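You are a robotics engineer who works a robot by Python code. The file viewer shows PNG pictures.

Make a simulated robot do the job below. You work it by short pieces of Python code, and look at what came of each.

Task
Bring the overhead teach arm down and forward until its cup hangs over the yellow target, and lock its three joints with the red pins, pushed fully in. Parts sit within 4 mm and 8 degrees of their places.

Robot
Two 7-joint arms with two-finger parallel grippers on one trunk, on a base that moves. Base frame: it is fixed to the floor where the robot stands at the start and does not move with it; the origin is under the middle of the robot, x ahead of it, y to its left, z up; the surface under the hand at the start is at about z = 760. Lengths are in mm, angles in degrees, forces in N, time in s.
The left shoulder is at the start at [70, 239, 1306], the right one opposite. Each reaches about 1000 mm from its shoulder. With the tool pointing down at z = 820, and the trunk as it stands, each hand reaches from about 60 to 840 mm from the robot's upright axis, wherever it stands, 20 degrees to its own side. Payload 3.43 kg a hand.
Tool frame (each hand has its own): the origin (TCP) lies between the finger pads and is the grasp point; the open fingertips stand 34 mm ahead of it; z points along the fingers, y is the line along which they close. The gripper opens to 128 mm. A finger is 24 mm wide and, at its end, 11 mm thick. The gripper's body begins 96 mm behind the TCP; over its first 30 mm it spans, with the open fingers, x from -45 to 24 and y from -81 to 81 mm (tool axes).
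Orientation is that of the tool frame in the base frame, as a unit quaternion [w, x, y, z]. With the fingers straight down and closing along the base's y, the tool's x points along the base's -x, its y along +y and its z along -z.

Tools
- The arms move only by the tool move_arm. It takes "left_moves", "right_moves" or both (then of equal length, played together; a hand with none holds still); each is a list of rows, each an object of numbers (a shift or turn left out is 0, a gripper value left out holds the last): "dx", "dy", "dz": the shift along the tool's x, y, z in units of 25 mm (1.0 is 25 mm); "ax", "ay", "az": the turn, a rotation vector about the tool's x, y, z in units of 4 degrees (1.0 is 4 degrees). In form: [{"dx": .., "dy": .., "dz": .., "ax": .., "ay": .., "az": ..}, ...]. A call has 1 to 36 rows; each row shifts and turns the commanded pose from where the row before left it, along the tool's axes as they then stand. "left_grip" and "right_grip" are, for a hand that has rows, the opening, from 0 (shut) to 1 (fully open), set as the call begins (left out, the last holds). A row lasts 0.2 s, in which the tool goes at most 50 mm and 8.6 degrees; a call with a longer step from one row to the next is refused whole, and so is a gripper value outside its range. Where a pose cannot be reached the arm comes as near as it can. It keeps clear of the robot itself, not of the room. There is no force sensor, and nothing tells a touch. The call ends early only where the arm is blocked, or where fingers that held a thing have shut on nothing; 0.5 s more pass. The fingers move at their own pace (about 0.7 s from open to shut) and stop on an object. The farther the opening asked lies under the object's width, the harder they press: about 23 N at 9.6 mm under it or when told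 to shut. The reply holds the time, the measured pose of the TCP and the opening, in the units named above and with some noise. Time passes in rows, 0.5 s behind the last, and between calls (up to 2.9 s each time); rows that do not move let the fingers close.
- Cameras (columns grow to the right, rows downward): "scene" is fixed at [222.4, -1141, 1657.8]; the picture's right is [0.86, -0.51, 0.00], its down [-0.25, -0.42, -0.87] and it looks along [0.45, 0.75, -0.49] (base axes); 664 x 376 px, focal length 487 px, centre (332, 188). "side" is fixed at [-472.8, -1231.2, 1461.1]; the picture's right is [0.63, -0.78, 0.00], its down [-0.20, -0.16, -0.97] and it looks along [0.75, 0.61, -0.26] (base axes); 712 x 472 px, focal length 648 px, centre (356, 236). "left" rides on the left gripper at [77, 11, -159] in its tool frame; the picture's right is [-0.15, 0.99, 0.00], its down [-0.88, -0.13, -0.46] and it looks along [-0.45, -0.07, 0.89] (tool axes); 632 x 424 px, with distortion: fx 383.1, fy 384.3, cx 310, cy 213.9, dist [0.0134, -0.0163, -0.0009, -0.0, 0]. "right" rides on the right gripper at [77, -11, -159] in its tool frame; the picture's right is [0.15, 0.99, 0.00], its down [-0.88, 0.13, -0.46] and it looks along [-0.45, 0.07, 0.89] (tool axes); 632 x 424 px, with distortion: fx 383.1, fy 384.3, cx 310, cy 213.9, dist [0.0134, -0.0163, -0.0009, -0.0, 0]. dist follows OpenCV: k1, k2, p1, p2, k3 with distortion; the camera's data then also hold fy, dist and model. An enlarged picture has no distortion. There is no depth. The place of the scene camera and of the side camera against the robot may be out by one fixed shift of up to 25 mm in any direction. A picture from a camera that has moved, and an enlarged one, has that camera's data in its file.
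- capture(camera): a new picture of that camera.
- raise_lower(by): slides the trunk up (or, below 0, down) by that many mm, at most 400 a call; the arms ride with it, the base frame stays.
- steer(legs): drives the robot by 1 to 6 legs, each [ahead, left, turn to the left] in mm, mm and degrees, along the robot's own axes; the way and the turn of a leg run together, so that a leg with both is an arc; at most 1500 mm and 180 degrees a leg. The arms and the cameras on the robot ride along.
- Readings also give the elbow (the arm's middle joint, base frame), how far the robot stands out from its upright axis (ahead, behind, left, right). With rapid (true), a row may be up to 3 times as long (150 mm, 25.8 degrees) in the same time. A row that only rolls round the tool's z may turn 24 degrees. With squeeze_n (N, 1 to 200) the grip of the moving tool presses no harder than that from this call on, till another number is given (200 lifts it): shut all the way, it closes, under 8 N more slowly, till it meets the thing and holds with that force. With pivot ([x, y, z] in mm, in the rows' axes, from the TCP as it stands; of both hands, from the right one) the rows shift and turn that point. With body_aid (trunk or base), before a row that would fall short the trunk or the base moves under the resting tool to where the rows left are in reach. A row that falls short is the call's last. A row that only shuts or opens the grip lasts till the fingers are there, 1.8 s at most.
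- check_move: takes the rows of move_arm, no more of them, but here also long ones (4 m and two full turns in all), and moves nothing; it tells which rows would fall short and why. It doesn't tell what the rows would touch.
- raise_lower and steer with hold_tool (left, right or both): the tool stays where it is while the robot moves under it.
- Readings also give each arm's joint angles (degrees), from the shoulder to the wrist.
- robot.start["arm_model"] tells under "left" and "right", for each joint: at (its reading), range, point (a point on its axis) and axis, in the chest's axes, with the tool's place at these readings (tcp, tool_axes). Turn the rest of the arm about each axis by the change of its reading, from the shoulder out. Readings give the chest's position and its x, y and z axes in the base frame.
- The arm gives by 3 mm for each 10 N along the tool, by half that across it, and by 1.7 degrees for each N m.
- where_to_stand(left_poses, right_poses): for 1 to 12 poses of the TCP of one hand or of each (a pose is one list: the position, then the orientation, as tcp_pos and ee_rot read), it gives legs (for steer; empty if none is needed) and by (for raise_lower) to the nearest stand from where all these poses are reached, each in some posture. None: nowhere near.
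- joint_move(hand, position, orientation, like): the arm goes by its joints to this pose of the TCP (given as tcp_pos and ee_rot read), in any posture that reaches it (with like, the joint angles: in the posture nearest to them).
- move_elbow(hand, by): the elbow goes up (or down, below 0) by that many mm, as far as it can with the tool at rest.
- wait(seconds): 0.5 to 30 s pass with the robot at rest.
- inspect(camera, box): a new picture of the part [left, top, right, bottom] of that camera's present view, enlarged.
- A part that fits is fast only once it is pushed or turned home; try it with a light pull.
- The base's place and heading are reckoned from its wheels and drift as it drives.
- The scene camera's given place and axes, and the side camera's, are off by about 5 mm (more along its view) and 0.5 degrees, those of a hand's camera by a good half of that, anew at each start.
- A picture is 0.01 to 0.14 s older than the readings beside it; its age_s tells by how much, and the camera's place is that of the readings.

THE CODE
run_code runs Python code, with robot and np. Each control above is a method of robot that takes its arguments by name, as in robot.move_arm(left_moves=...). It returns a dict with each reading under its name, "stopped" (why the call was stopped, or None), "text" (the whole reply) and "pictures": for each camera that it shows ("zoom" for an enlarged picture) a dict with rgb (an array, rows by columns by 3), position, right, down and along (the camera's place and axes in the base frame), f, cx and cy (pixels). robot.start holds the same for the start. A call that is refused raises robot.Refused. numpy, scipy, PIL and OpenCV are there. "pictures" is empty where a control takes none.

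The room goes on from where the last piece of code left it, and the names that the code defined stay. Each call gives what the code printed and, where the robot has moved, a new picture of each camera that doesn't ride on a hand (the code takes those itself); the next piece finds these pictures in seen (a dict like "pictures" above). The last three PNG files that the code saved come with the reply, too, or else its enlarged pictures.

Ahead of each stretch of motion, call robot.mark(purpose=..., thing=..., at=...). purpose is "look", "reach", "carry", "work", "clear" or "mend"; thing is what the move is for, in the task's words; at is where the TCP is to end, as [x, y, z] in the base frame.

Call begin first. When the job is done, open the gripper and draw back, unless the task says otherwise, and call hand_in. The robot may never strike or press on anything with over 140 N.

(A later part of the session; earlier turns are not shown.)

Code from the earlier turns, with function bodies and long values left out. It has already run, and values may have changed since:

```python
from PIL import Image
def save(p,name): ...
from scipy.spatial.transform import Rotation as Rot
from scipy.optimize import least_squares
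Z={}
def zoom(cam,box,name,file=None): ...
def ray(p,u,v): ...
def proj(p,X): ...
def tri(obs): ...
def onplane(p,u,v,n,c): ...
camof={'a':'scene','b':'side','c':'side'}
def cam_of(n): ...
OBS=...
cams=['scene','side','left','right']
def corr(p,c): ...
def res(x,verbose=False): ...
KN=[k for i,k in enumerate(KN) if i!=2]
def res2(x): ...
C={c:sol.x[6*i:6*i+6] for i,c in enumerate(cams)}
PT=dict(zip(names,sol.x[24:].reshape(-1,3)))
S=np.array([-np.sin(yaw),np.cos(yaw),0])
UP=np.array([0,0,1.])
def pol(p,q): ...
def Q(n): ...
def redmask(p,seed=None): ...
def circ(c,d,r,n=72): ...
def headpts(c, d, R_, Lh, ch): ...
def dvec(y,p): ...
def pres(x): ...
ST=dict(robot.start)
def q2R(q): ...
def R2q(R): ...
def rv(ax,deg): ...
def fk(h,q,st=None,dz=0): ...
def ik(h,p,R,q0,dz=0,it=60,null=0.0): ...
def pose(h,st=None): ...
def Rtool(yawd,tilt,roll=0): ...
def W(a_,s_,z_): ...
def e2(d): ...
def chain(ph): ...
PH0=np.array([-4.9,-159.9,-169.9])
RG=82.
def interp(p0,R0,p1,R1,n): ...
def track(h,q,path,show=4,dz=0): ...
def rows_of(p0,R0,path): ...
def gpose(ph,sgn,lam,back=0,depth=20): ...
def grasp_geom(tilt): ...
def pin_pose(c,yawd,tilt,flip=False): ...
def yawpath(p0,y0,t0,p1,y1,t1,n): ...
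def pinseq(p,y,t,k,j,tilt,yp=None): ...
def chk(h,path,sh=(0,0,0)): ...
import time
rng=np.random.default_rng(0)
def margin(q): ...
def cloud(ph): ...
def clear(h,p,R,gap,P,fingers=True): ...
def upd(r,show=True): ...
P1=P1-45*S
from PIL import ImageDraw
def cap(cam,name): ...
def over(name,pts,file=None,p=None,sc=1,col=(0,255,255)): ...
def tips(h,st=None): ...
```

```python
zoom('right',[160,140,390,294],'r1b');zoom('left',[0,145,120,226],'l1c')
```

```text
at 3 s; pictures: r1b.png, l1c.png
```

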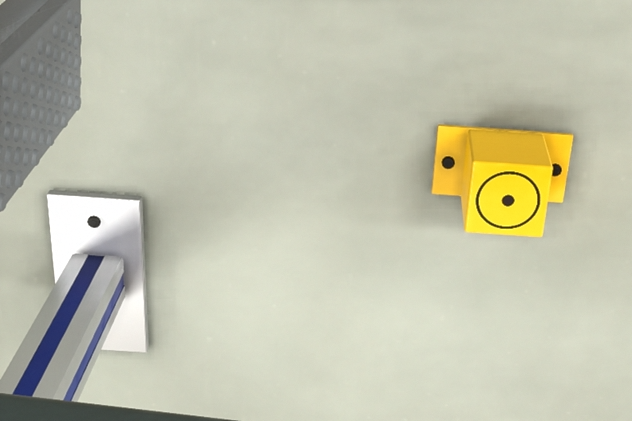

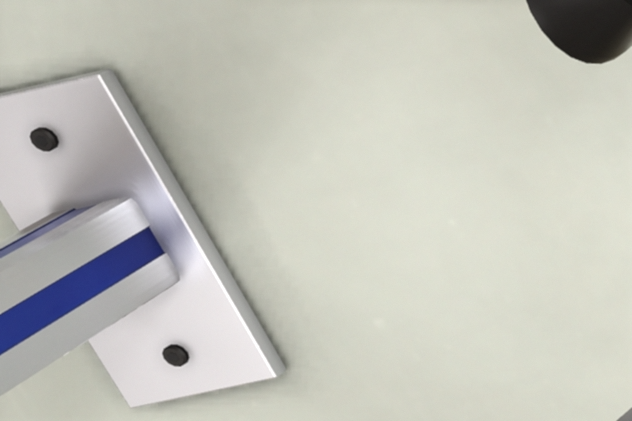

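```python
OLD=set(n for k in OBS for n,_,_ in OBS[k] if cam_of(n) in('left','right'))|{'rP1'}
def add(k,*o): OBS.setdefault(k,[]).extend(o)
add('J2',('l1a',281.5,260),);add('h2',('l1a',406,247.5));add('Fb',('l1a',228.5,187),('r1a',563.5,312.5));add('Fc1',('l1a',287,136.5),('r1a',602,297))
add('Fc2',('l1a',163,164),('r1a',538,292));add('tipB',('l1a',154.5,65.5));add('tipC',('l1a',151.5,151));add('Fb2',('r1a',524.5,391))
add('T',('l1b',106.5,124.5),('r1b',508,200.5),('r1a',16.5,238));add('J3',('l1b',449,110));add('m3',('l1b',390,210));add('Tc1',('l1b',195,48),('r1b',573.5,135))
add('R1',('r1a',492,73.5));add('R2',('r1a',424.5,68.5));add('R3',('r1a',356.5,63));add('Rb',('r1a',312.5,55));add('Rc',('r1a',304,35))
add('Tb1',('r1b',448,163));add('Tc2',('r1b',438.5,126));add('Tc3',('r1b',432,193));add('Gb',('r1b',93.5,222),('l1c',43,139.5));add('Gc1',('r1b',139,200),('l1c',99,74));add('Gc2',('r1b',47.5,194.5))
add('J1',('s1',113,261.5));add('h1',('s1',107.5,188),('cJ1',261,135))
KN0=list(KN);p_,R_=pose('right');pl_,Rl_=pose('left')
KN1=[('s1',214,256,p_+R_@[12,64,34]),('s1',268,249,p_+R_@[-12,64,34]),('s1',569,303,p_+R_@[12,-64,34])]
KN1+=[('r1',u/2,v/2,p_+R_@X) for u,v,X in((868,346,[12,64,34]),(846,421,[-12,64,34]),(378,274,[12,-64,34]),(378,357,[-12,-64,34]))]
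KN1+=[('l1',u/2,v/2,pl_+Rl_@X) for u,v,X in((880,277,[12,64,34]),(877,362,[-12,64,34]),(381,353,[12,-64,34]),(402,435,[-12,-64,34]))]
def odo(p,o):
    R=rv(UP,o[2]);q=dict(p);q['position']=R@np.array(p['position'])+[o[0],o[1],0]
    for k in('right','down','along'):q[k]=R@np.array(p[k])
    return q
def BA():
    global C,PT,ODO,PN
    names=list(OBS);ix={k:i for i,k in enumerate(names)}
    used=sorted(set(n for k in OBS for n,_,_ in OBS[k])|set(k[0] for k in KN0+KN1));hp=[n for n in used if cam_of(n) in('left','right')]
    X0=np.array([PT[k] if k in PT else tri([(corr(Z[n],C[cam_of(n)]),u,v) for n,u,v in OBS[k]])[0] for k in names]);nP=X0.size
    def f(x,verbose=False):
        Cc={c:x[6*i:6*i+6] for i,c in enumerate(cams)};o=x[24:27];P=x[27:27+nP].reshape(-1,3);N=x[27+nP:].reshape(-1,6);r=[];Qq={}
        for n in used:
            p=corr(Z[n],Cc[cam_of(n)]+(N[hp.index(n)] if n in hp else 0));Qq[n]=odo(p,o) if n in OLD else p
        for k,X in zip(names,P):
            for n,u,v in OBS[k]:
                e=proj(Qq[n],X)-[u,v];r+=list(e)
                if verbose and np.abs(e).max()>1.8: print(k,n,e.round(1))
        for i,(n,u,v,X) in enumerate(KN0+KN1):
            if i<len(KN0): X=rv(UP,o[2])@X+[o[0],o[1],0]
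            e=(proj(Qq[n],X)-[u,v])*np.linalg.norm(X-Z[n]['position'])/Z[n]['f'];r+=list(e/1.0)
            if verbose and np.abs(e).max()>1: print('kn',n,e.round(1))
        for c in cams: r+=list(Cc[c][:3]/(15 if c in('scene','side') else 2.5))+list(Cc[c][3:]/(0.5 if c in('scene','side') else 0.3))
        r+=list(o/[3,3,0.3])+list((N/[.3,.3,.3,.08,.08,.08]).ravel())
        for grp in (['Fb','Fb2','Gb'],['Fc1','Fc2','Fc3','Gc1','Gc2'],['Tc1','Tc2','Tc3','Rc'],['R1','R2','R3'],['Rb','Tb1']):
            z=np.array([P[ix[k]][2] for k in grp]); r+=list((z-z.mean())/0.3)
        return np.array(r)
    s=least_squares(f,np.r_[np.concatenate([C[c] for c in cams]),0,0,0,X0.ravel(),np.zeros(6*len(hp))],loss='soft_l1',max_nfev=15,x_scale='jac')
    f(s.x,True);C={c:s.x[6*i:6*i+6] for i,c in enumerate(cams)};ODO=s.x[24:27];PT=dict(zip(names,s.x[27:27+nP].reshape(-1,3)));PN=dict(zip(hp,s.x[27+nP:].reshape(-1,6)))
    for c in cams: print(c,C[c].round(2))
    print('odo',ODO.round(2))
def Q(n):
    p=corr(Z[n],C[cam_of(n)]+PN.get(n,0));return odo(p,ODO) if n in OLD else p
BA()
d=PT['Fb']-PT['Gb']; yaw=np.arctan2(-d[0],d[1]);YAW=np.degrees(yaw); print('yaw',YAW,np.linalg.norm(d))
A=np.array([np.cos(yaw),np.sin(yaw),0]);S=np.array([-np.sin(yaw),np.cos(yaw),0]);F=np.array([A,S,UP])
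for k in ('T','Tc1','Fc1','J1','J2','J3','cup','h1','h2','h3','tipB','tipC'): print(k,PT[k].round(1),(F@PT[k]).round(1))
for p,q in (('J2','J1'),('J3','J2'),('cup','J3'),('h1','J1'),('h2','J2'),('m2','J2'),('h3','J3'),('m3','J3')): print(p,q,pol(PT[p],PT[q]))
```

```text
kn sJ2 [1.2 0. ]
kn s1 [-1.4 -0.1]
kn l1 [ 0.4 -1.2]
kn l1 [ 1.6 -1.5]
scene [-2.84  8.58 -0.59 -0.05  0.02  0.06]
side [-4.92  9.94 -3.57  0.23 -0.41  0.07]
left [-4.23 -1.17  4.47  0.27 -0.06  0.01]
right [-1.03  1.65  1.68 -0.04 -0.03 -0.13]
odo [ 1.38  1.75 -0.15]
yaw 4.016129051044217 878.3303653227752
T [ 602.4 -441.4  822. ] [ 570.  -482.5  822. ]
Tc1 [ 570.9 -393.7  763.6] [ 542.  -432.7  763.6]
Fc1 [608.1 170.1 767.6] [618.5 127.1 767.6]
J1 [ 612.4 -184.  1219.6] [ 598.  -226.4 1219.6]
J2 [ 578.6   33.4 1200.3] [ 579.6   -7.2 1200.3]
J3 [ 573.  -155.1 1132. ] [ 560.7 -194.8 1132. ]
cup [ 593.3 -311.4 1104.3] [ 570.  -352.2 1104.3]
h1 [ 612.9 -181.5 1248.6] [ 598.7 -224.  1248.6]
h2 [ 577.3   59.2 1212.8] [ 580.    18.7 1212.8]
h3 [ 571.5 -127.4 1139.7] [ 561.1 -167.1 1139.7]
tipB [560.5  97.3 772.3] [566.   57.8 772.3]
tipC [604.   94.1 772.4] [609.1  51.6 772.4]
J2 J1 (np.float64(220.1), np.float64(-5.0))
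J3 J2 (np.float64(199.7), np.float64(-160.0))
cup J3 (np.float64(159.8), np.float64(-170.0))
h1 J1 (np.float64(29.1), np.float64(85.2))
h2 J2 (np.float64(28.7), np.float64(25.8))
m2 J2 (np.float64(51.8), np.float64(110.0))
h3 J3 (np.float64(28.8), np.float64(15.5))
m3 J3 (np.float64(51.5), np.float64(109.9))
at 3 s; pictures: none, as the robot has not moved
```

```python
J1f=np.array([-226.6,1219.6]);LL=[220.,200.,160.];PH0=np.array([-5.,-160,-170]);PH1=np.array([-105.,-175,-90])
def gpose(ph,sgn,lam,back=0,depth=20):
    j2,j3,cp=chain(ph);g=j3+RG*e2(ph[2]);u=W(0,*e2(ph[2]));l=np.radians(lam)
    z=np.cos(l)*A+np.sin(l)*u;x=sgn*(np.cos(l)*u-np.sin(l)*A)
    return W(570,*g)-z*(depth+back),np.array([x,np.cross(z,x),z]).T
CL0=cloud(PH0);CL1=cloud(PH1)
P1,R1=gpose(PH0,-1,0,100);P1=P1-45*S
qs=np.array(ST['right_joint angles'])
q,e=ik('right',P1,R1,[22,20,-59,138,134,80,-30]);print(q.round(0),e)
cs=[clear('right',*fk('right',qs+(q-qs)*t)[:2],128,CL0) for t in np.linspace(0,1,21)];print(np.round(cs))
assert e<2e-3 and min(cs)>35
robot.mark(purpose='reach',thing='teach arm',at=[float(v) for v in gpose(PH0,-1,10)[0]])
r=upd(robot.joint_move(hand='right',position=[float(v) for v in P1],orientation=R2q(R1),like=[float(v) for v in q]))
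cap('right','r2');over('r2',[PT[k] for k in('J1','J2','J3','cup','h1','h3')],sc=2)
```

```text
[ 21.  19. -59. 140. 134.  81. -30.] 3.501446485687864e-06
[303. 298. 286. 277. 270. 260. 245. 232. 220. 210. 198. 183. 168. 152.
 133. 112.  88.  64.  50.  62.  87.]
Traceback (most recent call last):
  File "code23", line 14, in <module>
    r=upd(robot.joint_move(hand='right',position=[float(v) for v in P1],orientation=R2q(R1),like=[float(v) for v in q]))
          ~~~~~~~~~~~~~~~~^^^^^^^^^^^^^^^^^^^^^^^^^^^^^^^^^^^^^^^^^^^^^^^^^^^^^^^^^^^^^^^^^^^^^^^^^^^^^^^^^^^^^^^^^^^^^
Refused: it found no way there; nothing moved
at 3 s; pictures: scene, side
```

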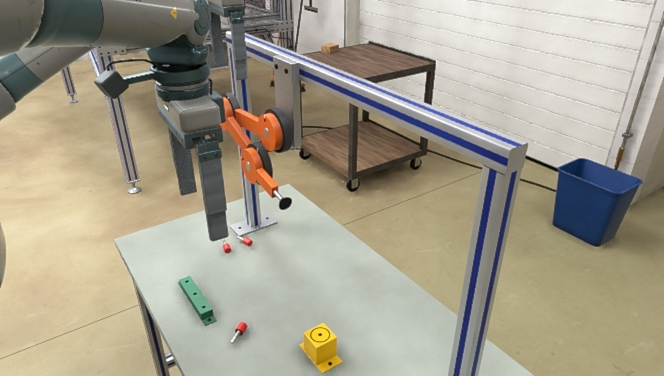

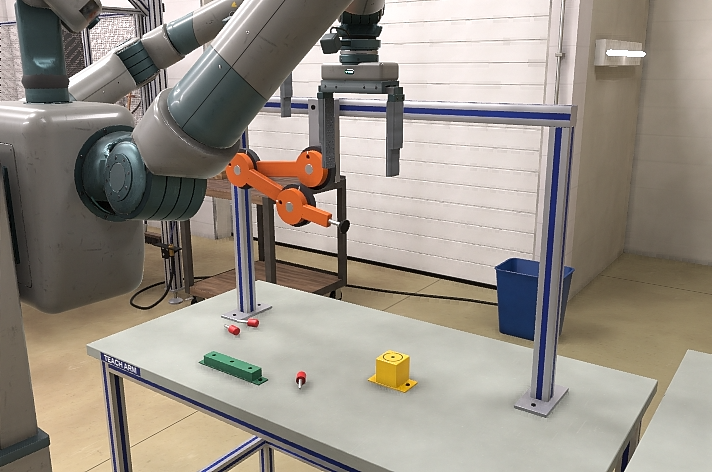

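```python
def phpath(t):
    s1=1-(1-t)**1.35
    q1=-5-100*s1;q2=-155+85*t;q3=-10+95*t
    return np.array([q1,q1+q2,q1+q2+q3])
for t in np.linspace(0,1,11): print(phpath(t).round(0),chain(phpath(t))[2].round(0))
for lam in (0,10):
    path=[fk('right',qs+(q-qs)*t)[:2] for t in np.linspace(0,1,9)[1:]]+[gpose(PH0,-1,lam,40)]+[gpose(phpath(t),-1,lam) for t in np.linspace(0,1,6)]
    print(chk('right',path))
for lam in (0,10):
    ps_=[gpose(PH0,-1,lam,50)]+[gpose(phpath(t),-1,lam) for t in (0,.5,1)]
    print(robot.where_to_stand(right_poses=[[float(v) for v in p]+R2q(R) for p,R in ps_])['text'])
print(robot.where_to_stand(right_poses=[[float(v) for v in P1]+R2q(R1)])['text'])
p0,R0_=pose('left')
for sgn in (1,-1):
    for lam in (0,20,35,50):
        path=[(p0+[-60,0,-20],R0_)]+interp(p0+[-60,0,-20],R0_,*gpose(PH0,sgn,lam,60),2)+[gpose(phpath(t),sgn,lam) for t in np.linspace(0,1,6)]+[gpose(PH1,sgn,lam,50)]
        print(sgn,lam,chk('left',path))
```

```text
[  -5. -160. -170.] [-353. 1104.]
[ -18. -165. -165.] [-365. 1057.]
[ -31. -169. -160.] [-385. 1013.]
[ -43. -173. -154.] [-409.  974.]
[ -55. -176. -148.] [-435.  940.]
[ -66. -178. -141.] [-460.  912.]
[ -76. -180. -133.] [-482.  889.]
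[ -85. -181. -124.] [-499.  871.]
[ -94. -181. -115.] [-507.  857.]
[-101. -179. -104.] [-504.  844.]
[-105. -175.  -90.] [-483.  830.]
right hand would fall short: row 4, 5, 6, 7, 8, 9, 10, 11, 12, 13, 14, 15 (row 4: joint 5 at its end ; short by 23.0 mm and 13.0 degrees; another posture of the arm reaches the last pose)
right hand would fall short: row 4, 5, 6, 7, 8, 9, 10, 11, 12, 13, 14, 15 (row 4: joint 5 at its end ; short by 23.0 mm and 13.0 degrees; another posture of the arm reaches the last pose)
legs: []
by: -100.0
legs: []
by: -200.0
legs: []
by: 0.0
1 0 left hand would fall short: row 7, 8, 9, 10 (row 7: joint 2, 5 at its end ; short by 12.0 mm and 2.0 degrees; the last pose is in reach with the trunk moved by -100.0 mm)
1 20 left hand would fall short: row 3, 4, 5, 6, 7, 8, 9, 10 (row 3: joint 4, 5 at its end ; short by 63.0 mm and 24.0 degrees; another posture of the arm reaches the last pose)
1 35 left hand would fall short: row 5, 6, 7, 8, 9, 10 (row 5: the arm would meet the robot's body; short by 85.0 mm and 10.0 degrees; another posture of the arm reaches the last pose)
1 50 left hand would fall short: row 7, 8, 9, 10 (row 7: joint 5 at its end ; short by 65.0 mm and 13.0 degrees; another posture of the arm reaches the last pose)
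-1 0 left hand would fall short: row 7, 8, 9, 10 (row 7: joint 2, 5, 7 at its end ; short by 13.0 mm and 2.0 degrees; another posture of the arm reaches the last pose)
-1 20 left hand would fall short: row 3, 4, 5, 6, 8, 9, 10 (row 3: joint 3, 5 at its end ; short by 22.0 mm and 11.0 degrees; another posture of the arm reaches the last pose)
-1 35 left hand would fall short: row 3, 4, 5, 6, 7, 8, 9, 10 (row 3: joint 4, 5 at its end ; short by 59.0 mm and 32.0 degrees; another posture of the arm reaches the last pose)
-1 50 left hand would fall short: row 3, 4, 5, 6, 7, 8, 9, 10 (row 3: joint 5, 7 at its end ; short by 63.0 mm and 39.0 degrees; another posture of the arm reaches the last pose)
at 3 s; pictures: scene, side
```

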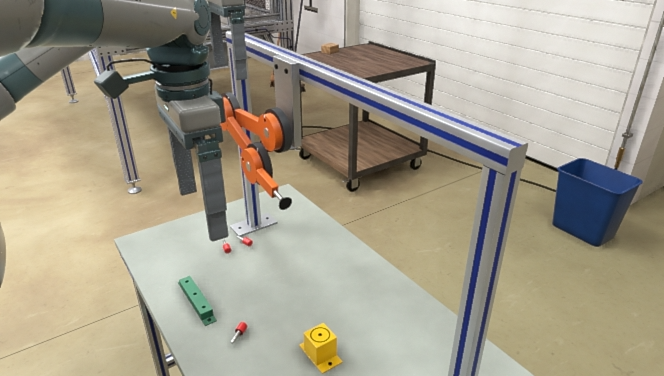

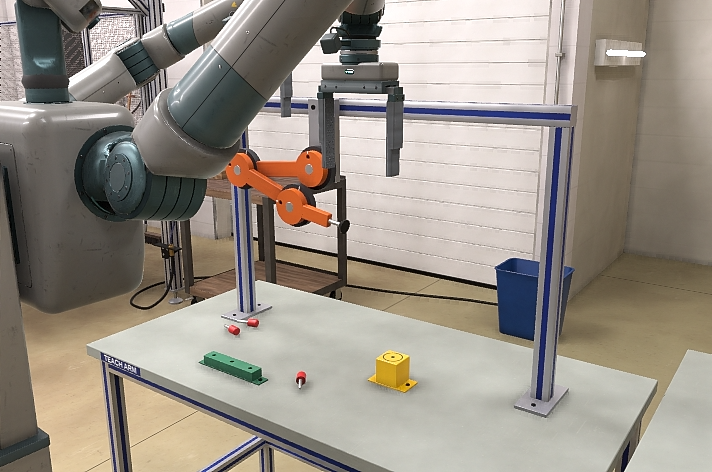

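```python
def wts(h,ps_):
    r=robot.where_to_stand(**{h+'_poses':[[float(v) for v in p]+R2q(R) for p,R in ps_]});return (r.get('legs'),r.get('by'))
t0=time.time()
for sgn in (1,-1):
    for lam in (0,15,30):
        print(sgn,lam,[wts('right',[x]) for x in [gpose(PH0,sgn,lam,50)]+[gpose(phpath(t),sgn,lam) for t in (0,.3,.6,1)]],round(time.time()-t0))
p0,R0_=pose('left')
for dz in (-50,-100,-150,-200):
  for sgn in (1,-1):
    for lam in (0,10):
        sh_=np.array([0,0,dz])
        path=interp(p0+sh_,R0_,*gpose(PH0,sgn,lam,60),2)+[gpose(phpath(t),sgn,lam) for t in np.linspace(0,1,6)]+[gpose(PH1,sgn,lam,50)]
        print(dz,sgn,lam,chk('left',path,sh_))
```

```text
1 0 [([], 0.0), ([], 0.0), ([], 0.0), ([], 0.0), ([], 0.0)] 1
1 15 [([], 0.0), ([], 0.0), ([], 0.0), ([], 0.0), ([], 0.0)] 1
1 30 [([], 0.0), ([], 0.0), ([], 0.0), ([], 0.0), ([], 0.0)] 2
-1 0 [([], -100.0), ([], -100.0), ([], 0.0), ([], 0.0), ([], 0.0)] 2
-1 15 [([], -200.0), ([], -200.0), ([], 0.0), ([], 0.0), ([], 0.0)] 3
-1 30 [([], -300.0), ([[0.0, 75.0, 0.0]], -100.0), ([], 0.0), ([], 0.0), ([], 0.0)] 3
-50 1 0 left hand would fall short: row 7, 8, 9 (row 7: joint 2, 5 at its end ; short by 41.0 mm and 14.0 degrees; the last pose is in reach with the trunk moved by -50.0 mm)
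-50 1 10 left hand would fall short: row 8, 9 (row 8: joint 2, 5 at its end ; short by 4.0 mm and 3.0 degrees; another posture of the arm reaches the last pose)
-50 -1 0 left hand would fall short: row 6, 7, 8, 9 (row 6: joint 2, 7 at its end ; short by 10.0 mm and 2.0 degrees; another posture of the arm reaches the last pose)
-50 -1 10 left hand would fall short: row 7, 8, 9 (row 7: joint 2, 7 at its end ; short by 46.0 mm and 16.0 degrees; another posture of the arm reaches the last pose)
-100 1 0 left hand would fall short: row 7, 8, 9 (row 7: joint 2, 5 at its end ; short by 17.0 mm and 6.0 degrees; another posture of the arm reaches the last pose)
-100 1 10 every row is in reach
-100 -1 0 left hand would fall short: row 6, 7, 8, 9 (row 6: joint 2, 7 at its end ; short by 8.0 mm and 2.0 degrees; another posture of the arm reaches the last pose)
-100 -1 10 left hand would fall short: row 7, 8, 9 (row 7: joint 2, 7 at its end ; short by 45.0 mm and 16.0 degrees; another posture of the arm reaches the last pose)
-150 1 0 left hand would fall short: row 8, 9 (row 8: joint 2, 5 at its end ; short by 14.0 mm and 13.0 degrees; another posture of the arm reaches the last pose)
-150 1 10 every row is in reach
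-150 -1 0 left hand would fall short: row 6, 7, 8, 9 (row 6: the arm would meet the robot's body; short by 31.0 mm and 7.0 degrees; another posture of the arm reaches the last pose)
-150 -1 10 left hand would fall short: row 7, 8, 9 (row 7: the arm would meet the robot's body; short by 47.0 mm and 17.0 degrees; another posture of the arm reaches the last pose)
-200 1 0 left hand would fall short: row 7 (row 7: the arm would meet the robot's body; short by 48.0 mm and 17.0 degrees; another posture of the arm reaches the last pose)
-200 1 10 every row is in reach
-200 -1 0 left hand would fall short: row 6, 7, 8, 9 (row 6: the arm would meet the robot's body; short by 22.0 mm and 5.0 degrees; another posture of the arm reaches the last pose)
-200 -1 10 left hand would fall short: row 7, 8, 9 (row 7: the arm would meet the robot's body; short by 51.0 mm and 18.0 degrees; another posture of the arm reaches the last pose)
at 3 s; pictures: scene, side
```

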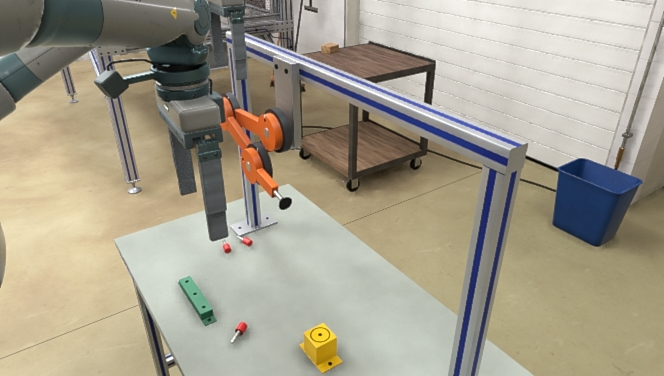

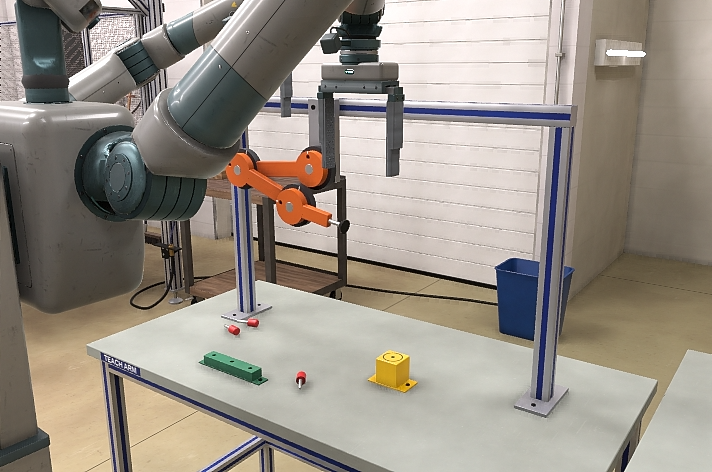

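```python
LAM=15
Ppre,Rpre=gpose(PH0,1,LAM,55)
qT,e=ik('right',Ppre,Rpre,[42,12,-76,125,-48,-100,-18]);print(qT.round(0),e)
p0,R0_=pose('right')
low=[gpose(phpath(t),1,LAM) for t in np.linspace(0,1,6)]
best=[]
for k in range(1500):
    qm=np.array([rng.uniform(-10,40),rng.uniform(30,65),rng.uniform(-75,0),rng.uniform(115,136),rng.uniform(-20,110),rng.uniform(-60,-15),rng.uniform(-130,60)])
    P,R,pts,_=fk('right',qm)
    ang=np.degrees(Rot.from_matrix(R0_.T@R).magnitude()+Rot.from_matrix(Rpre.T@R).magnitude())
    ln=np.linalg.norm(P-p0)+np.linalg.norm(P-Ppre)
    best.append((ln+2*ang,ln,ang,qm,P,R))
best.sort(key=lambda b:b[0])
print(np.linalg.norm(p0-Ppre),np.degrees(Rot.from_matrix(R0_.T@Rpre).magnitude()))
for b_ in best[:10]:
    qm=b_[3];tr=[fk('right',qs+(qm-qs)*t)[:2] for t in np.linspace(0,1,11)];T_=np.array([x[0] for x in tr])
    qq=qm;m=99
    for pp,RR in interp(b_[4],b_[5],Ppre,Rpre,12)+low:
        qq,e=ik('right',pp,RR,qq);m=min(m,margin(qq)-100*(e>2e-3))
    print(round(b_[1]),round(b_[2]),qm.round(0),b_[4].round(0),b_[5][:,2].round(2),'len',round(np.linalg.norm(np.diff(T_,axis=0),axis=1).sum()),'zmin',T_[:,2].min().round(0),'clr',round(min(clear('right',*x,128,CL0) for x in tr)),'m',round(m),qq.round(0))
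```

```text
[  41.    6.  -74.  122.  -49. -107.  -20.] 6.310173994822402e-05
409.3858165547792 107.36364069819614
419 188 [ 23.  56.  -4. 133.  95. -57.   1.] [ 449. -441. 1217.] [ 0.44  0.84 -0.32] len 295 zmin 1206.0 clr 162 m -100 [  82.   32. -143.  114.  -23.  -85.  136.]
437 180 [ 28.  41. -45. 134. -13. -39.  37.] [ 536. -326. 1161.] [0.84 0.53 0.1 ] len 723 zmin 1088.0 clr 34 m 5 [ 17.  38. -49. 114. -30. -52.  73.]
425 186 [ 24.  31. -42. 134.  -8. -44.  42.] [ 529. -284. 1145.] [0.85 0.52 0.06] len 770 zmin 1048.0 clr 16 m 4 [ 18.  39. -51. 114. -30. -52.  74.]
456 173 [ 22.  32. -41. 130. -19. -38. -29.] [ 555. -319. 1138.] [0.89 0.45 0.13] len 766 zmin 1059.0 clr 12 m 12 [  1.  15. -16. 114. -12. -38.  27.]
419 192 [ 28.  49. -32. 136.  57. -40.  31.] [ 482. -340. 1147.] [ 0.56  0.8  -0.23] len 521 zmin 1116.0 clr 47 m 0 [ 23.  42. -58. 114. -31. -55.  80.]
463 173 [ 32.  64. -46. 135.  32. -26.   4.] [ 495. -401. 1117.] [ 0.68  0.69 -0.24] len 540 zmin 1106.0 clr 97 m 0 [ 15.  37. -46. 114. -29. -50.  70.]
425 193 [ 22.  33.  -3. 133.  76. -59. -39.] [ 497. -383. 1215.] [ 0.56  0.82 -0.1 ] len 414 zmin 1178.0 clr 122 m -100 [  4.  23. -24. 114. -19. -41.  43.]
459 176 [ 26.  38. -38. 130.  -4. -33.   9.] [ 561. -334. 1167.] [0.84 0.54 0.12] len 699 zmin 1100.0 clr 13 m 8 [  8.  29. -33. 114. -25. -45.  55.]
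450 181 [ 36.  58. -17. 135.  71. -57.  47.] [ 507. -450. 1237.] [ 0.66  0.65 -0.36] len 371 zmin 1213.0 clr 170 m -100 [  82.   32. -143.  114.  -23.  -85.  136.]
428 193 [ 23.  31. -32. 131.  24. -31. -47.] [ 531. -283. 1170.] [0.71 0.7  0.1 ] len 670 zmin 1092.0 clr 31 m 6 [ -1.   4.  -6. 114.  -1. -37.   5.]
at 3 s; pictures: none, as the robot has not moved
```

```python
LAM=8
Ppre,Rpre=gpose(PH0,1,LAM,50)
low=[gpose(phpath(t),1,LAM) for t in np.linspace(0,1,8)]
best=[]
for k in range(4000):
    qm=np.array([rng.uniform(0,40),rng.uniform(25,60),rng.uniform(-60,-10),rng.uniform(118,134),rng.uniform(10,90),rng.uniform(-65,-30),rng.uniform(-120,20)])
    P,R,pts,_=fk('right',qm)
    if P[0]>500 or P[1]>-380 or pts[5][2]>1130: continue
    a2=np.degrees(Rot.from_matrix(Rpre.T@R).magnitude())
    tr=[fk('right',qs+(qm-qs)*t)[:2] for t in np.linspace(0,1,9)];T_=np.array([x[0] for x in tr])
    a1=sum(np.degrees(Rot.from_matrix(tr[i][1].T@tr[i+1][1]).magnitude()) for i in range(8))
    ln=np.linalg.norm(np.diff(T_,axis=0),axis=1).sum()+np.linalg.norm(P-Ppre)
    u=(P-p0)/np.linalg.norm(P-p0);dev=np.linalg.norm(np.cross(T_-p0,u),axis=1).max()
    if T_[:,2].min()<P[2]-25 or dev>170: continue
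    best.append((ln+2*(a1+a2),ln,a1,a2,dev,qm,P,R,tr))
best.sort(key=lambda b:b[0]);print(len(best))
for b_ in best[:10]:
    qq=b_[5];m=99
    for pp,RR in interp(b_[6],b_[7],Ppre,Rpre,10)+low:
        qq,e=ik('right',pp,RR,qq);m=min(m,margin(qq)-100*(e>2e-3))
    print(np.round(b_[1:5]),b_[5].round(0),b_[6].round(0),b_[7][:,2].round(2),'clr',round(min(clear('right',*x,128,CL0) for x in b_[8])),'m',round(m),qq.round(0))
```

```text
101
[618. 107.  79. 119.] [  6.  49. -12. 126.  86. -37. -49.] [ 479. -430. 1073.] [ 0.55  0.8  -0.21] clr 120 m 1 [ -1.  15. -17. 110. -24. -28.  38.]
[623.  99.  86. 149.] [  5.  39. -11. 133.  59. -35. -15.] [ 494. -398. 1112.] [ 0.71  0.7  -0.06] clr 104 m 2 [ -1.  16. -18. 110. -25. -28.  40.]
[666.  85. 101. 160.] [ 14.  51. -26. 129.  66. -31.   5.] [ 488. -387. 1067.] [ 0.58  0.78 -0.24] clr 100 m 2 [ 12.  36. -46. 110. -43. -45.  79.]
[700.  93.  78. 159.] [  2.  47. -17. 131.  49. -30. -11.] [ 483. -418. 1045.] [ 0.72  0.66 -0.21] clr 132 m 3 [ -0.  18. -19. 110. -27. -29.  44.]
[735.  84.  74. 141.] [  2.  57. -17. 134.  58. -43. -16.] [ 441. -454. 1004.] [ 0.59  0.63 -0.5 ] clr 180 m -100 [  4.  26. -30. 110. -37. -36.  62.]
[715.  92.  82. 134.] [  0.  54. -17. 131.  74. -40. -33.] [ 423. -425. 1001.] [ 0.49  0.76 -0.43] clr 163 m -100 [  2.  23. -25. 110. -34. -33.  55.]
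[701.  74. 110. 145.] [ 16.  53. -25. 122.  85. -43.   1.] [ 486. -419. 1026.] [ 0.44  0.8  -0.42] clr 127 m 3 [ 22.  41. -61. 110. -45. -54.  91.]
[731.  70. 100. 151.] [  4.  44. -12. 130.  55. -48.  15.] [ 490. -442. 1018.] [ 0.68  0.62 -0.4 ] clr 124 m 3 [ 11.  34. -42. 110. -42. -43.  76.]
[784.  82.  67. 157.] [  4.  57. -21. 132.  43. -43.  -6.] [ 473. -474.  995.] [ 0.69  0.52 -0.5 ] clr 172 m 2 [  4.  27. -30. 110. -37. -36.  63.]
[703.  94.  95. 144.] [  5.  39. -13. 120.  85. -44. -36.] [ 487. -398. 1013.] [ 0.51  0.83 -0.23] clr 123 m 4 [  0.  19. -21. 110. -30. -30.  47.]
at 3 s; pictures: none, as the robot has not moved
```

```python
qm=np.array([5,40,-15,131,58,-36,-22.]);Pm,Rm,pts,_=fk('right',qm)
tr=[fk('right',qs+(qm-qs)*t)[:2] for t in np.linspace(0,1,15)];T_=np.array([x[0] for x in tr]);u=(Pm-p0)/np.linalg.norm(Pm-p0)
print(Pm.round(0),'dev',np.linalg.norm(np.cross(T_-p0,u),axis=1).max(),'zmin',T_[:,2].min(),'clr',min(clear('right',*x,128,CL0) for x in tr))
robot.mark(purpose='reach',thing='teach arm',at=[float(v) for v in gpose(PH0,1,LAM)[0]])
r=upd(robot.joint_move(hand='right',position=[float(v) for v in Pm],orientation=R2q(Rm),like=[float(v) for v in qm]))
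cap('right','r2');over('r2',[PT[k] for k in('J1','J2','J3','cup','h1','h2','h3')],sc=2)
p0,R0_=pose('right')
print(chk('right',interp(p0,R0_,Ppre,Rpre,4)+low+[gpose(PH1,1,LAM,60)]))
```

```text
[ 488. -387. 1067.] dev 159.4871083778938 zmin 1054.2066015320113 clr 91.70305150884896
time_s: 9.6
left_tcp_pos: [578.8, -77.9, 1374.7]
left_ee_rot: [-0.001, 0.0, 1.0, 0.0]
left_finger_gap: 128.2
left_joint angles: [111.7, 24.5, -77.2, 75.5, -74.9, 115.3, -123.2]
left_elbow: [383.4, 158.3, 1460.4]
right_tcp_pos: [486.0, -387.0, 1066.2]
right_ee_rot: [0.615, -0.366, 0.668, 0.202]
right_finger_gap: 127.8
right_joint angles: [22.9, 59.6, -46.1, 131.6, 17.8, -17.8, 28.4]
right_elbow: [123.1, -823.8, 1096.2]
trunk travel left (down, up): [-786.0, 154.0]
robot x, y, heading: [-59.3, -230.3, -0.4]
stands out: [695.0, 299.0, 468.0, 680.0]
chest position: [-55.3, -231.8, 1305.9]
chest axes: [[1.0, -0.0018, -0.0037], [0.0018, 1.0, 0.0008], [0.0036, -0.0008, 1.0]]
every row is in reach
at 10 s; pictures: scene, side, r2.png
```

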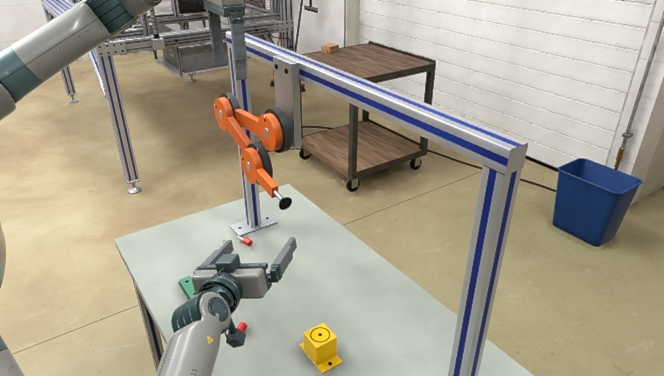

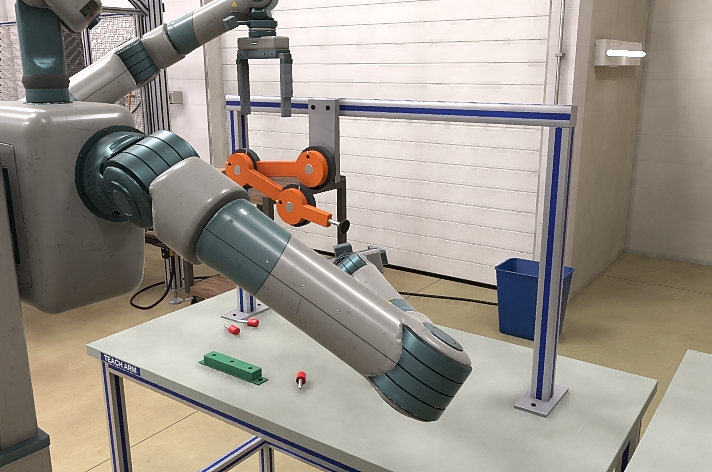

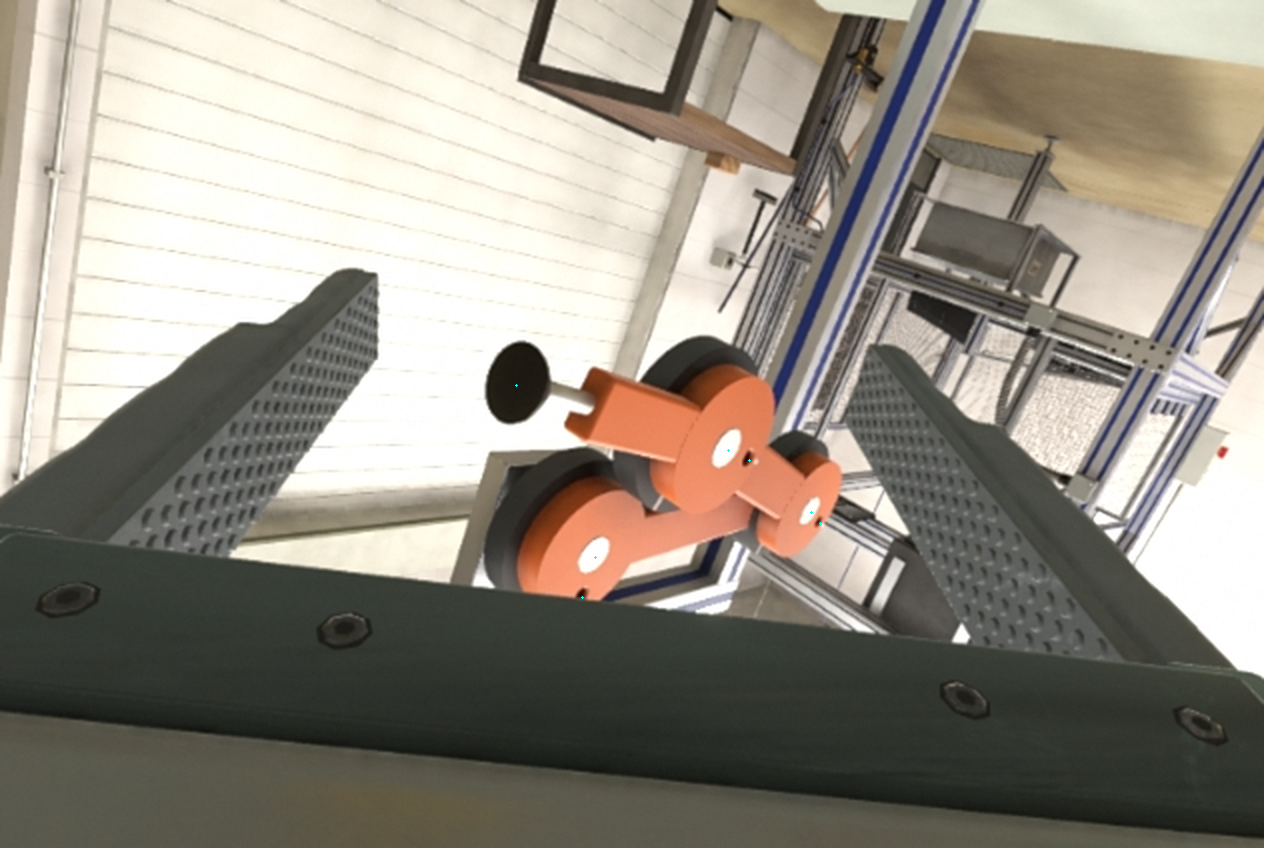

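```python
def smooth_path(way,vmax=32.,wmax=7.5,blend=0.6,vend=6.,vstart=10.):
    # dense polyline in (position, rotation), corners rounded, resampled with ease in and out
    P=[way[0][0]];Rs=[way[0][1]]
    for (a0,b0),(a1,b1) in zip(way[:-1],way[1:]):
        n=max(1,int(np.ceil(20*max(np.linalg.norm(a1-a0)/vmax,np.degrees(Rot.from_matrix(b0.T@b1).magnitude())/wmax))))
        for p,R in interp(a0,b0,a1,b1,n): P.append(p);Rs.append(R)
    P=np.array(P);Qs=Rot.from_matrix(np.array(Rs)).as_quat()
    for i in range(1,len(Qs)):
        if Qs[i]@Qs[i-1]<0: Qs[i]*=-1
    N=len(P);X=np.c_[P,Qs];Y=X.copy();k=int(20*blend)
    for i in range(N):
        w=min(k,i,N-1-i);Y[i]=X[i-w:i+w+1].mean(0)
    P=Y[:,:3];RR=Rot.from_quat(Y[:,3:])
    c=np.maximum(np.linalg.norm(np.diff(P,axis=0),axis=1)/vmax,np.degrees((RR[:-1].inv()*RR[1:]).magnitude())/wmax)
    s=np.r_[0,np.cumsum(c)];sm=(s[1:]+s[:-1])/2
    v=np.minimum(1,np.minimum(np.sqrt((vstart/vmax)**2+0.6*sm),np.sqrt((vend/vmax)**2+0.35*(s[-1]-sm))))
    T=np.r_[0,np.cumsum(c/v)];n=max(1,int(np.ceil(T[-1])));out=[]
    for t in np.arange(1,n+1)/n*T[-1]:
        y=np.array([np.interp(t,T,Y[:,j]) for j in range(7)]);out.append((y[:3],Rot.from_quat(y[3:]).as_matrix()))
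    return out
def go(h,path,grip=None,show=True,start=None,**kw):
    p0,R0_=start or pose(h);rows=rows_of(p0,R0_,path)
    for i in range(0,len(rows),36):
        k={h+'_moves':rows[i:i+36]}
        if grip is not None: k[h+'_grip']=float(grip)
        r=upd(robot.move_arm(**k,**kw),False)
        if r['stopped']: print('STOPPED',r['stopped']);print(r['text']);break
    p,R=pose(h)
    if show: print(h,'t',ST['time_s'],'rows',len(rows),'tcp',p,'err(a,s,z)',(F@(p-path[-1][0])).round(1),'rot',(F@np.degrees(Rot.from_matrix(R@path[-1][1].T).as_rotvec())).round(2),'gap',ST[h+'_finger_gap'],'q',ST[h+'_joint angles'],'elbow',ST[h+'_elbow'],'chest',ST['chest position'])
    return r
def fl(p): return [float(v) for v in p]
p0,R0_=pose('right');G0=gpose(PH0,1,LAM)
path=smooth_path([(p0,R0_),gpose(PH0,1,LAM,55),G0],blend=0.7)
print([round(clear('right',*x,128 if i<3 else 62,CL0)) for i,x in enumerate(path)],len(path))
c_=chk('right',path+low[1:]);print(c_)
assert c_.startswith('every') and min(clear('right',*x,128 if i<3 else 62,CL0) for i,x in enumerate(path))>10
robot.mark(purpose='reach',thing='teach arm',at=fl(G0[0]))
r=go('right',path,grip=62/128)
def link3(ph):
    j3=chain(ph)[1];return [W(aa,*(j3+t*e2(ph[2])+w*e2(ph[2]+90))) for aa in(562,) for t in np.arange(40,116,5) for w in(-15,15)]
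cap('right','r3');over('r3',[PT[k] for k in('J1','J2','J3','cup','h1','h2','h3')]+link3(PH0),sc=2)
zoom('scene',[205,135,333,208],'c3')
print(chk('right',low+[gpose(PH1,1,LAM,60)]))
```

```text
[86, 76, 62, 44, 36, 31, 29, 32, 36, 35, 34, 24, 16, 16, 16] 15
every row is in reach
right t 13.6 rows 15 tcp [ 568.4 -233.2 1118.5] err(a,s,z) [0.5 1.  0.2] rot [-0.31  0.04 -0.27] gap 62.0 q [43.5, 12.6, -71.9, 120.2, -40.6, -95.3, -14.6] elbow [307.1, -531.0, 1005.0] chest [-54.0, -228.9, 1306.4]
every row is in reach
at 14 s; pictures: scene, side, r3.png, c3.png
```

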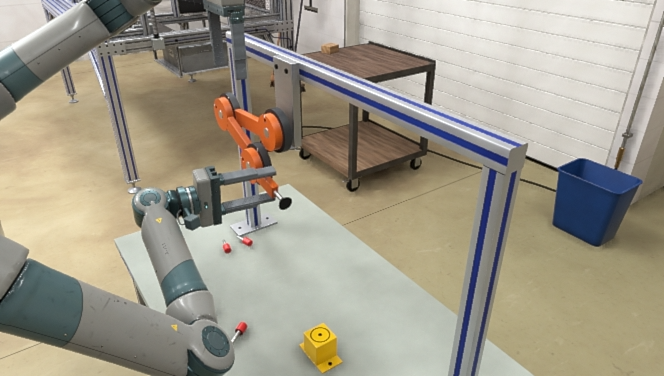

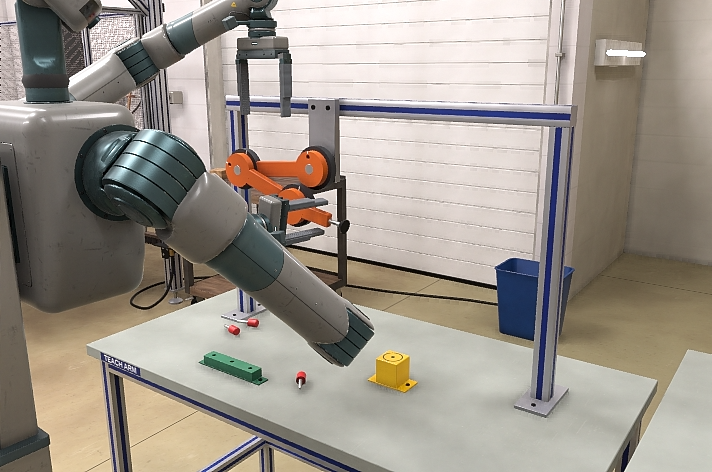

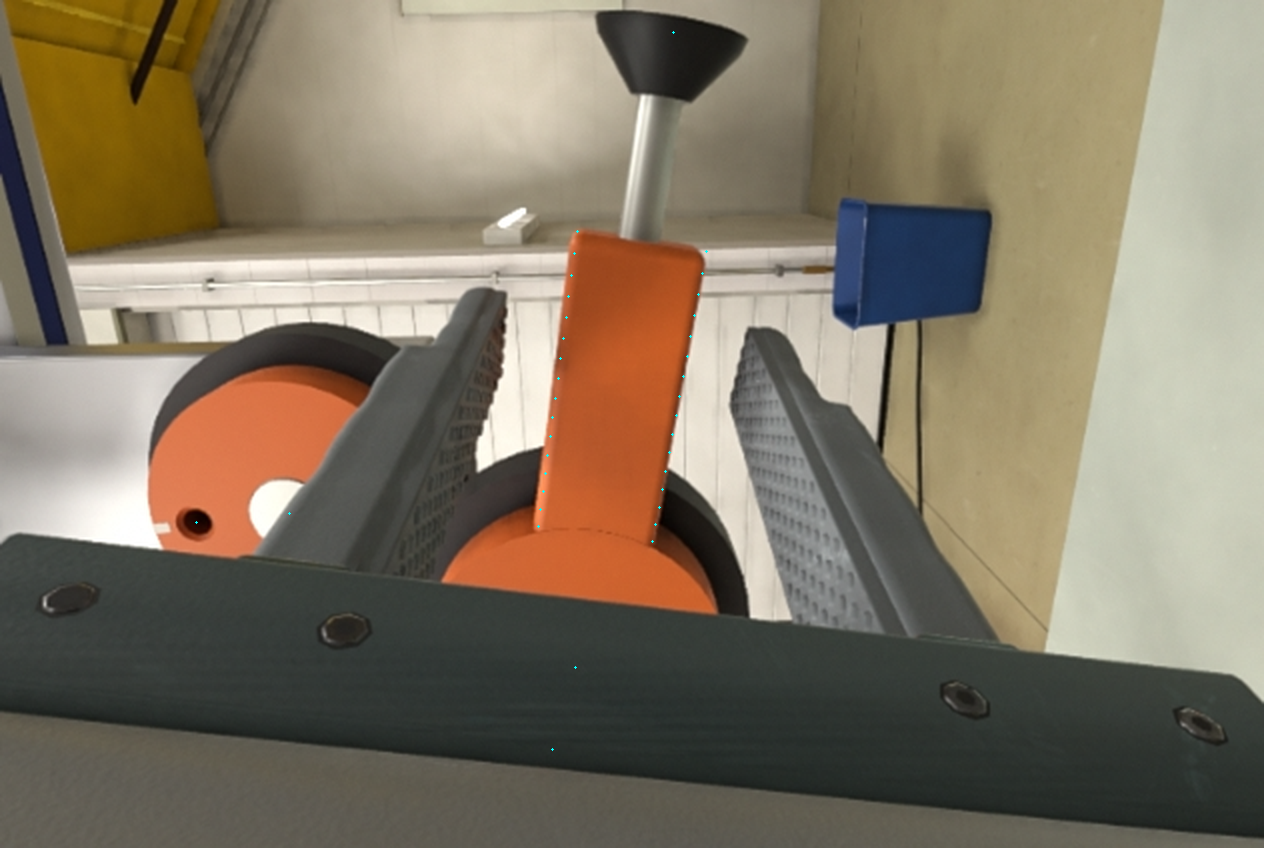

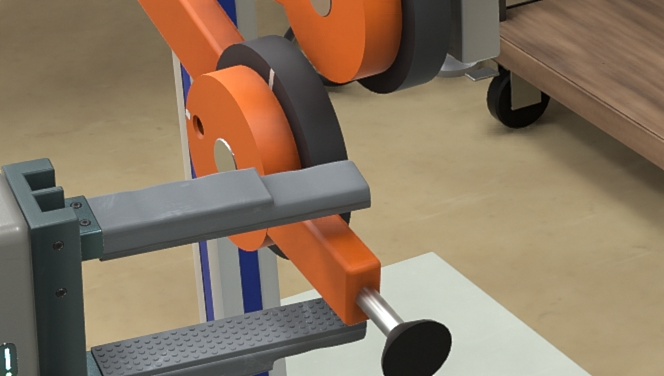

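```python
robot.mark(purpose='reach',thing='teach arm',at=fl(G0[0]))
r=upd(robot.move_arm(right_moves=[{}],right_grip=0.0),False)
print(ST['right_finger_gap'],ST['right_tcp_pos'],r['stopped'])
assert 25<ST['right_finger_gap']<33
cap('right','r4')
GP=pose('right')
def held(ph):
    Rr=rv(A,ph[2]-PH0[2]);return W(570,*chain(ph)[1])+Rr@(GP[0]-W(570,*chain(PH0)[1])),Rr@GP[1]
robot.mark(purpose='work',thing='teach arm',at=fl(held(PH1)[0]))
path=smooth_path([held(phpath(t)) for t in np.linspace(0,0.3,13)],vmax=14,wmax=3,blend=0.2,vstart=3,vend=4)
r=go('right',path)
def rims(ph):
    j2,j3,cp=chain(ph);return np.vstack([circ(W(a0,*c),A,42,40) for c,a0 in((J1f,599.3),(j2,580.5),(j3,561.7))])
cap('right','r5');over('r5',list(rims(phpath(.3)))+link3(phpath(.3)),sc=2)
zoom('scene',[170,100,380,260],'c5');over('c5',rims(phpath(.3)))
```

```text
31.9 [567.6, -232.7, 1118.0] None
right t 17.5 rows 12 tcp [ 571.1 -288.4 1013.1] err(a,s,z) [-0.4  6.8  3.8] rot [-1.48 -0.66  1.3 ] gap 31.9 q [33.2, 22.2, -70.6, 116.0, -45.3, -80.9, 10.2] elbow [240.5, -603.7, 972.3] chest [-55.8, -226.9, 1306.7]
at 18 s; pictures: scene, side, r5.png, c5.png
```

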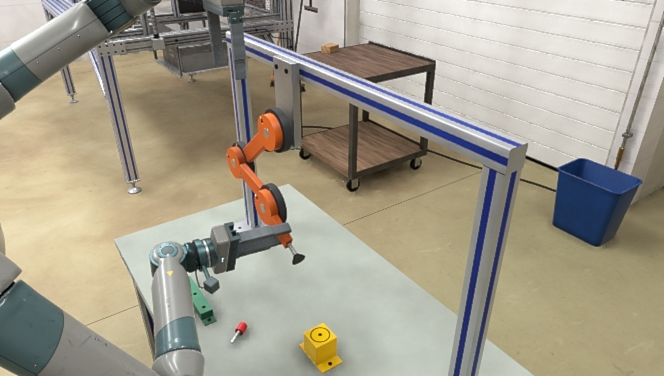

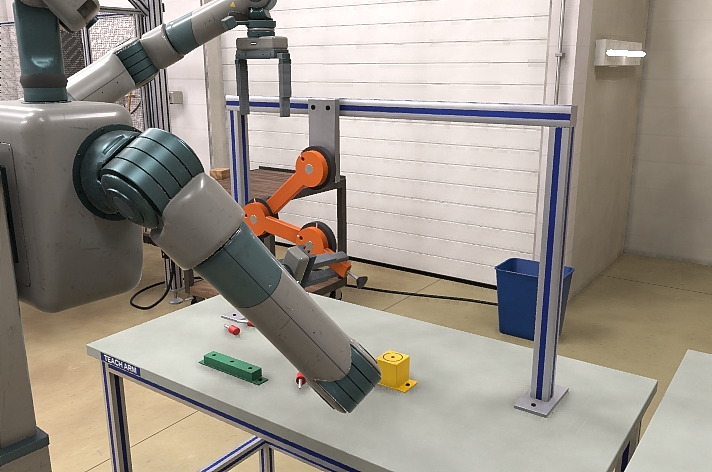

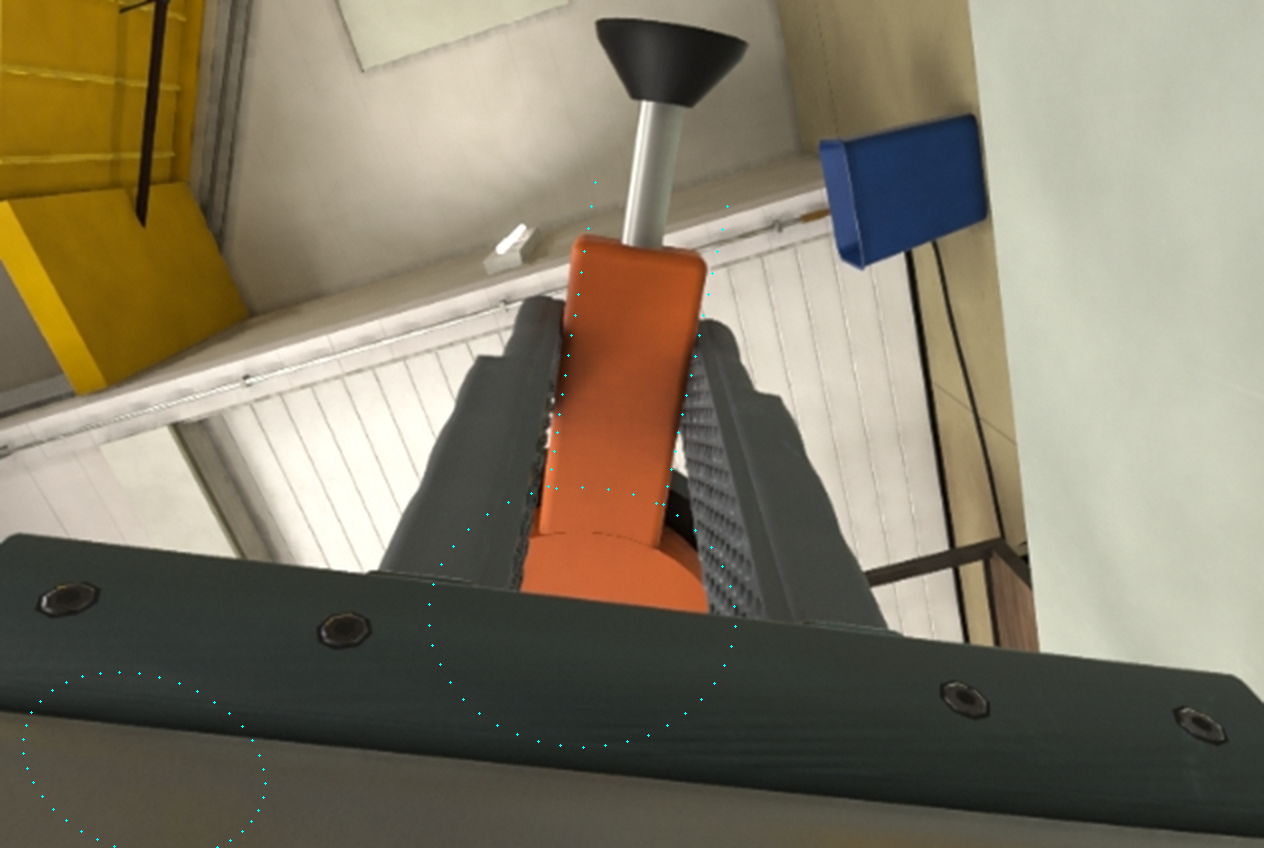

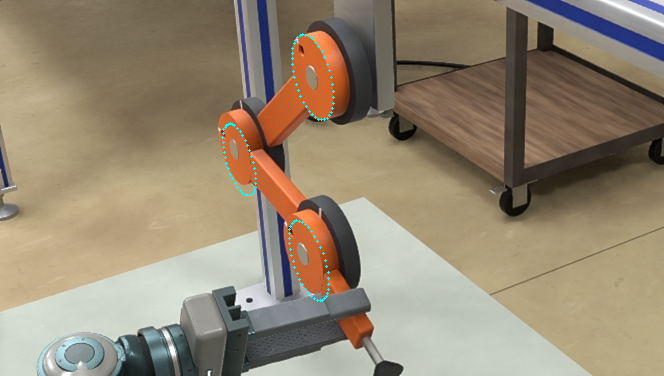

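```python
robot.mark(purpose='work',thing='teach arm',at=fl(held(PH1)[0]))
way=[pose('right')]+[held(phpath(t)) for t in np.linspace(0.33,0.9,20)]
path=smooth_path(way,vmax=13,wmax=3.5,blend=0.5,vstart=3,vend=3)
r=go('right',path)
cap('right','r6');over('r6',link3(phpath(.9)),sc=1)
zoom('scene',[200,100,420,350],'c6');over('c6',rims(phpath(.9)))
zoom('side',[250,130,480,400],'s6');over('s6',rims(phpath(.9)))
```

```text
right t 22.4 rows 21 tcp [ 580.6 -443.6  920. ] err(a,s,z) [-1.8  1.3 -4.2] rot [-0.07  0.22 -0.57] gap 49.4 q [17.4, 38.4, -52.9, 112.6, -42.8, -53.7, 69.3] elbow [130.8, -715.3, 976.6] chest [-56.2, -228.2, 1305.7]
at 22 s; pictures: scene, side, r6.png, c6.png, s6.png
```

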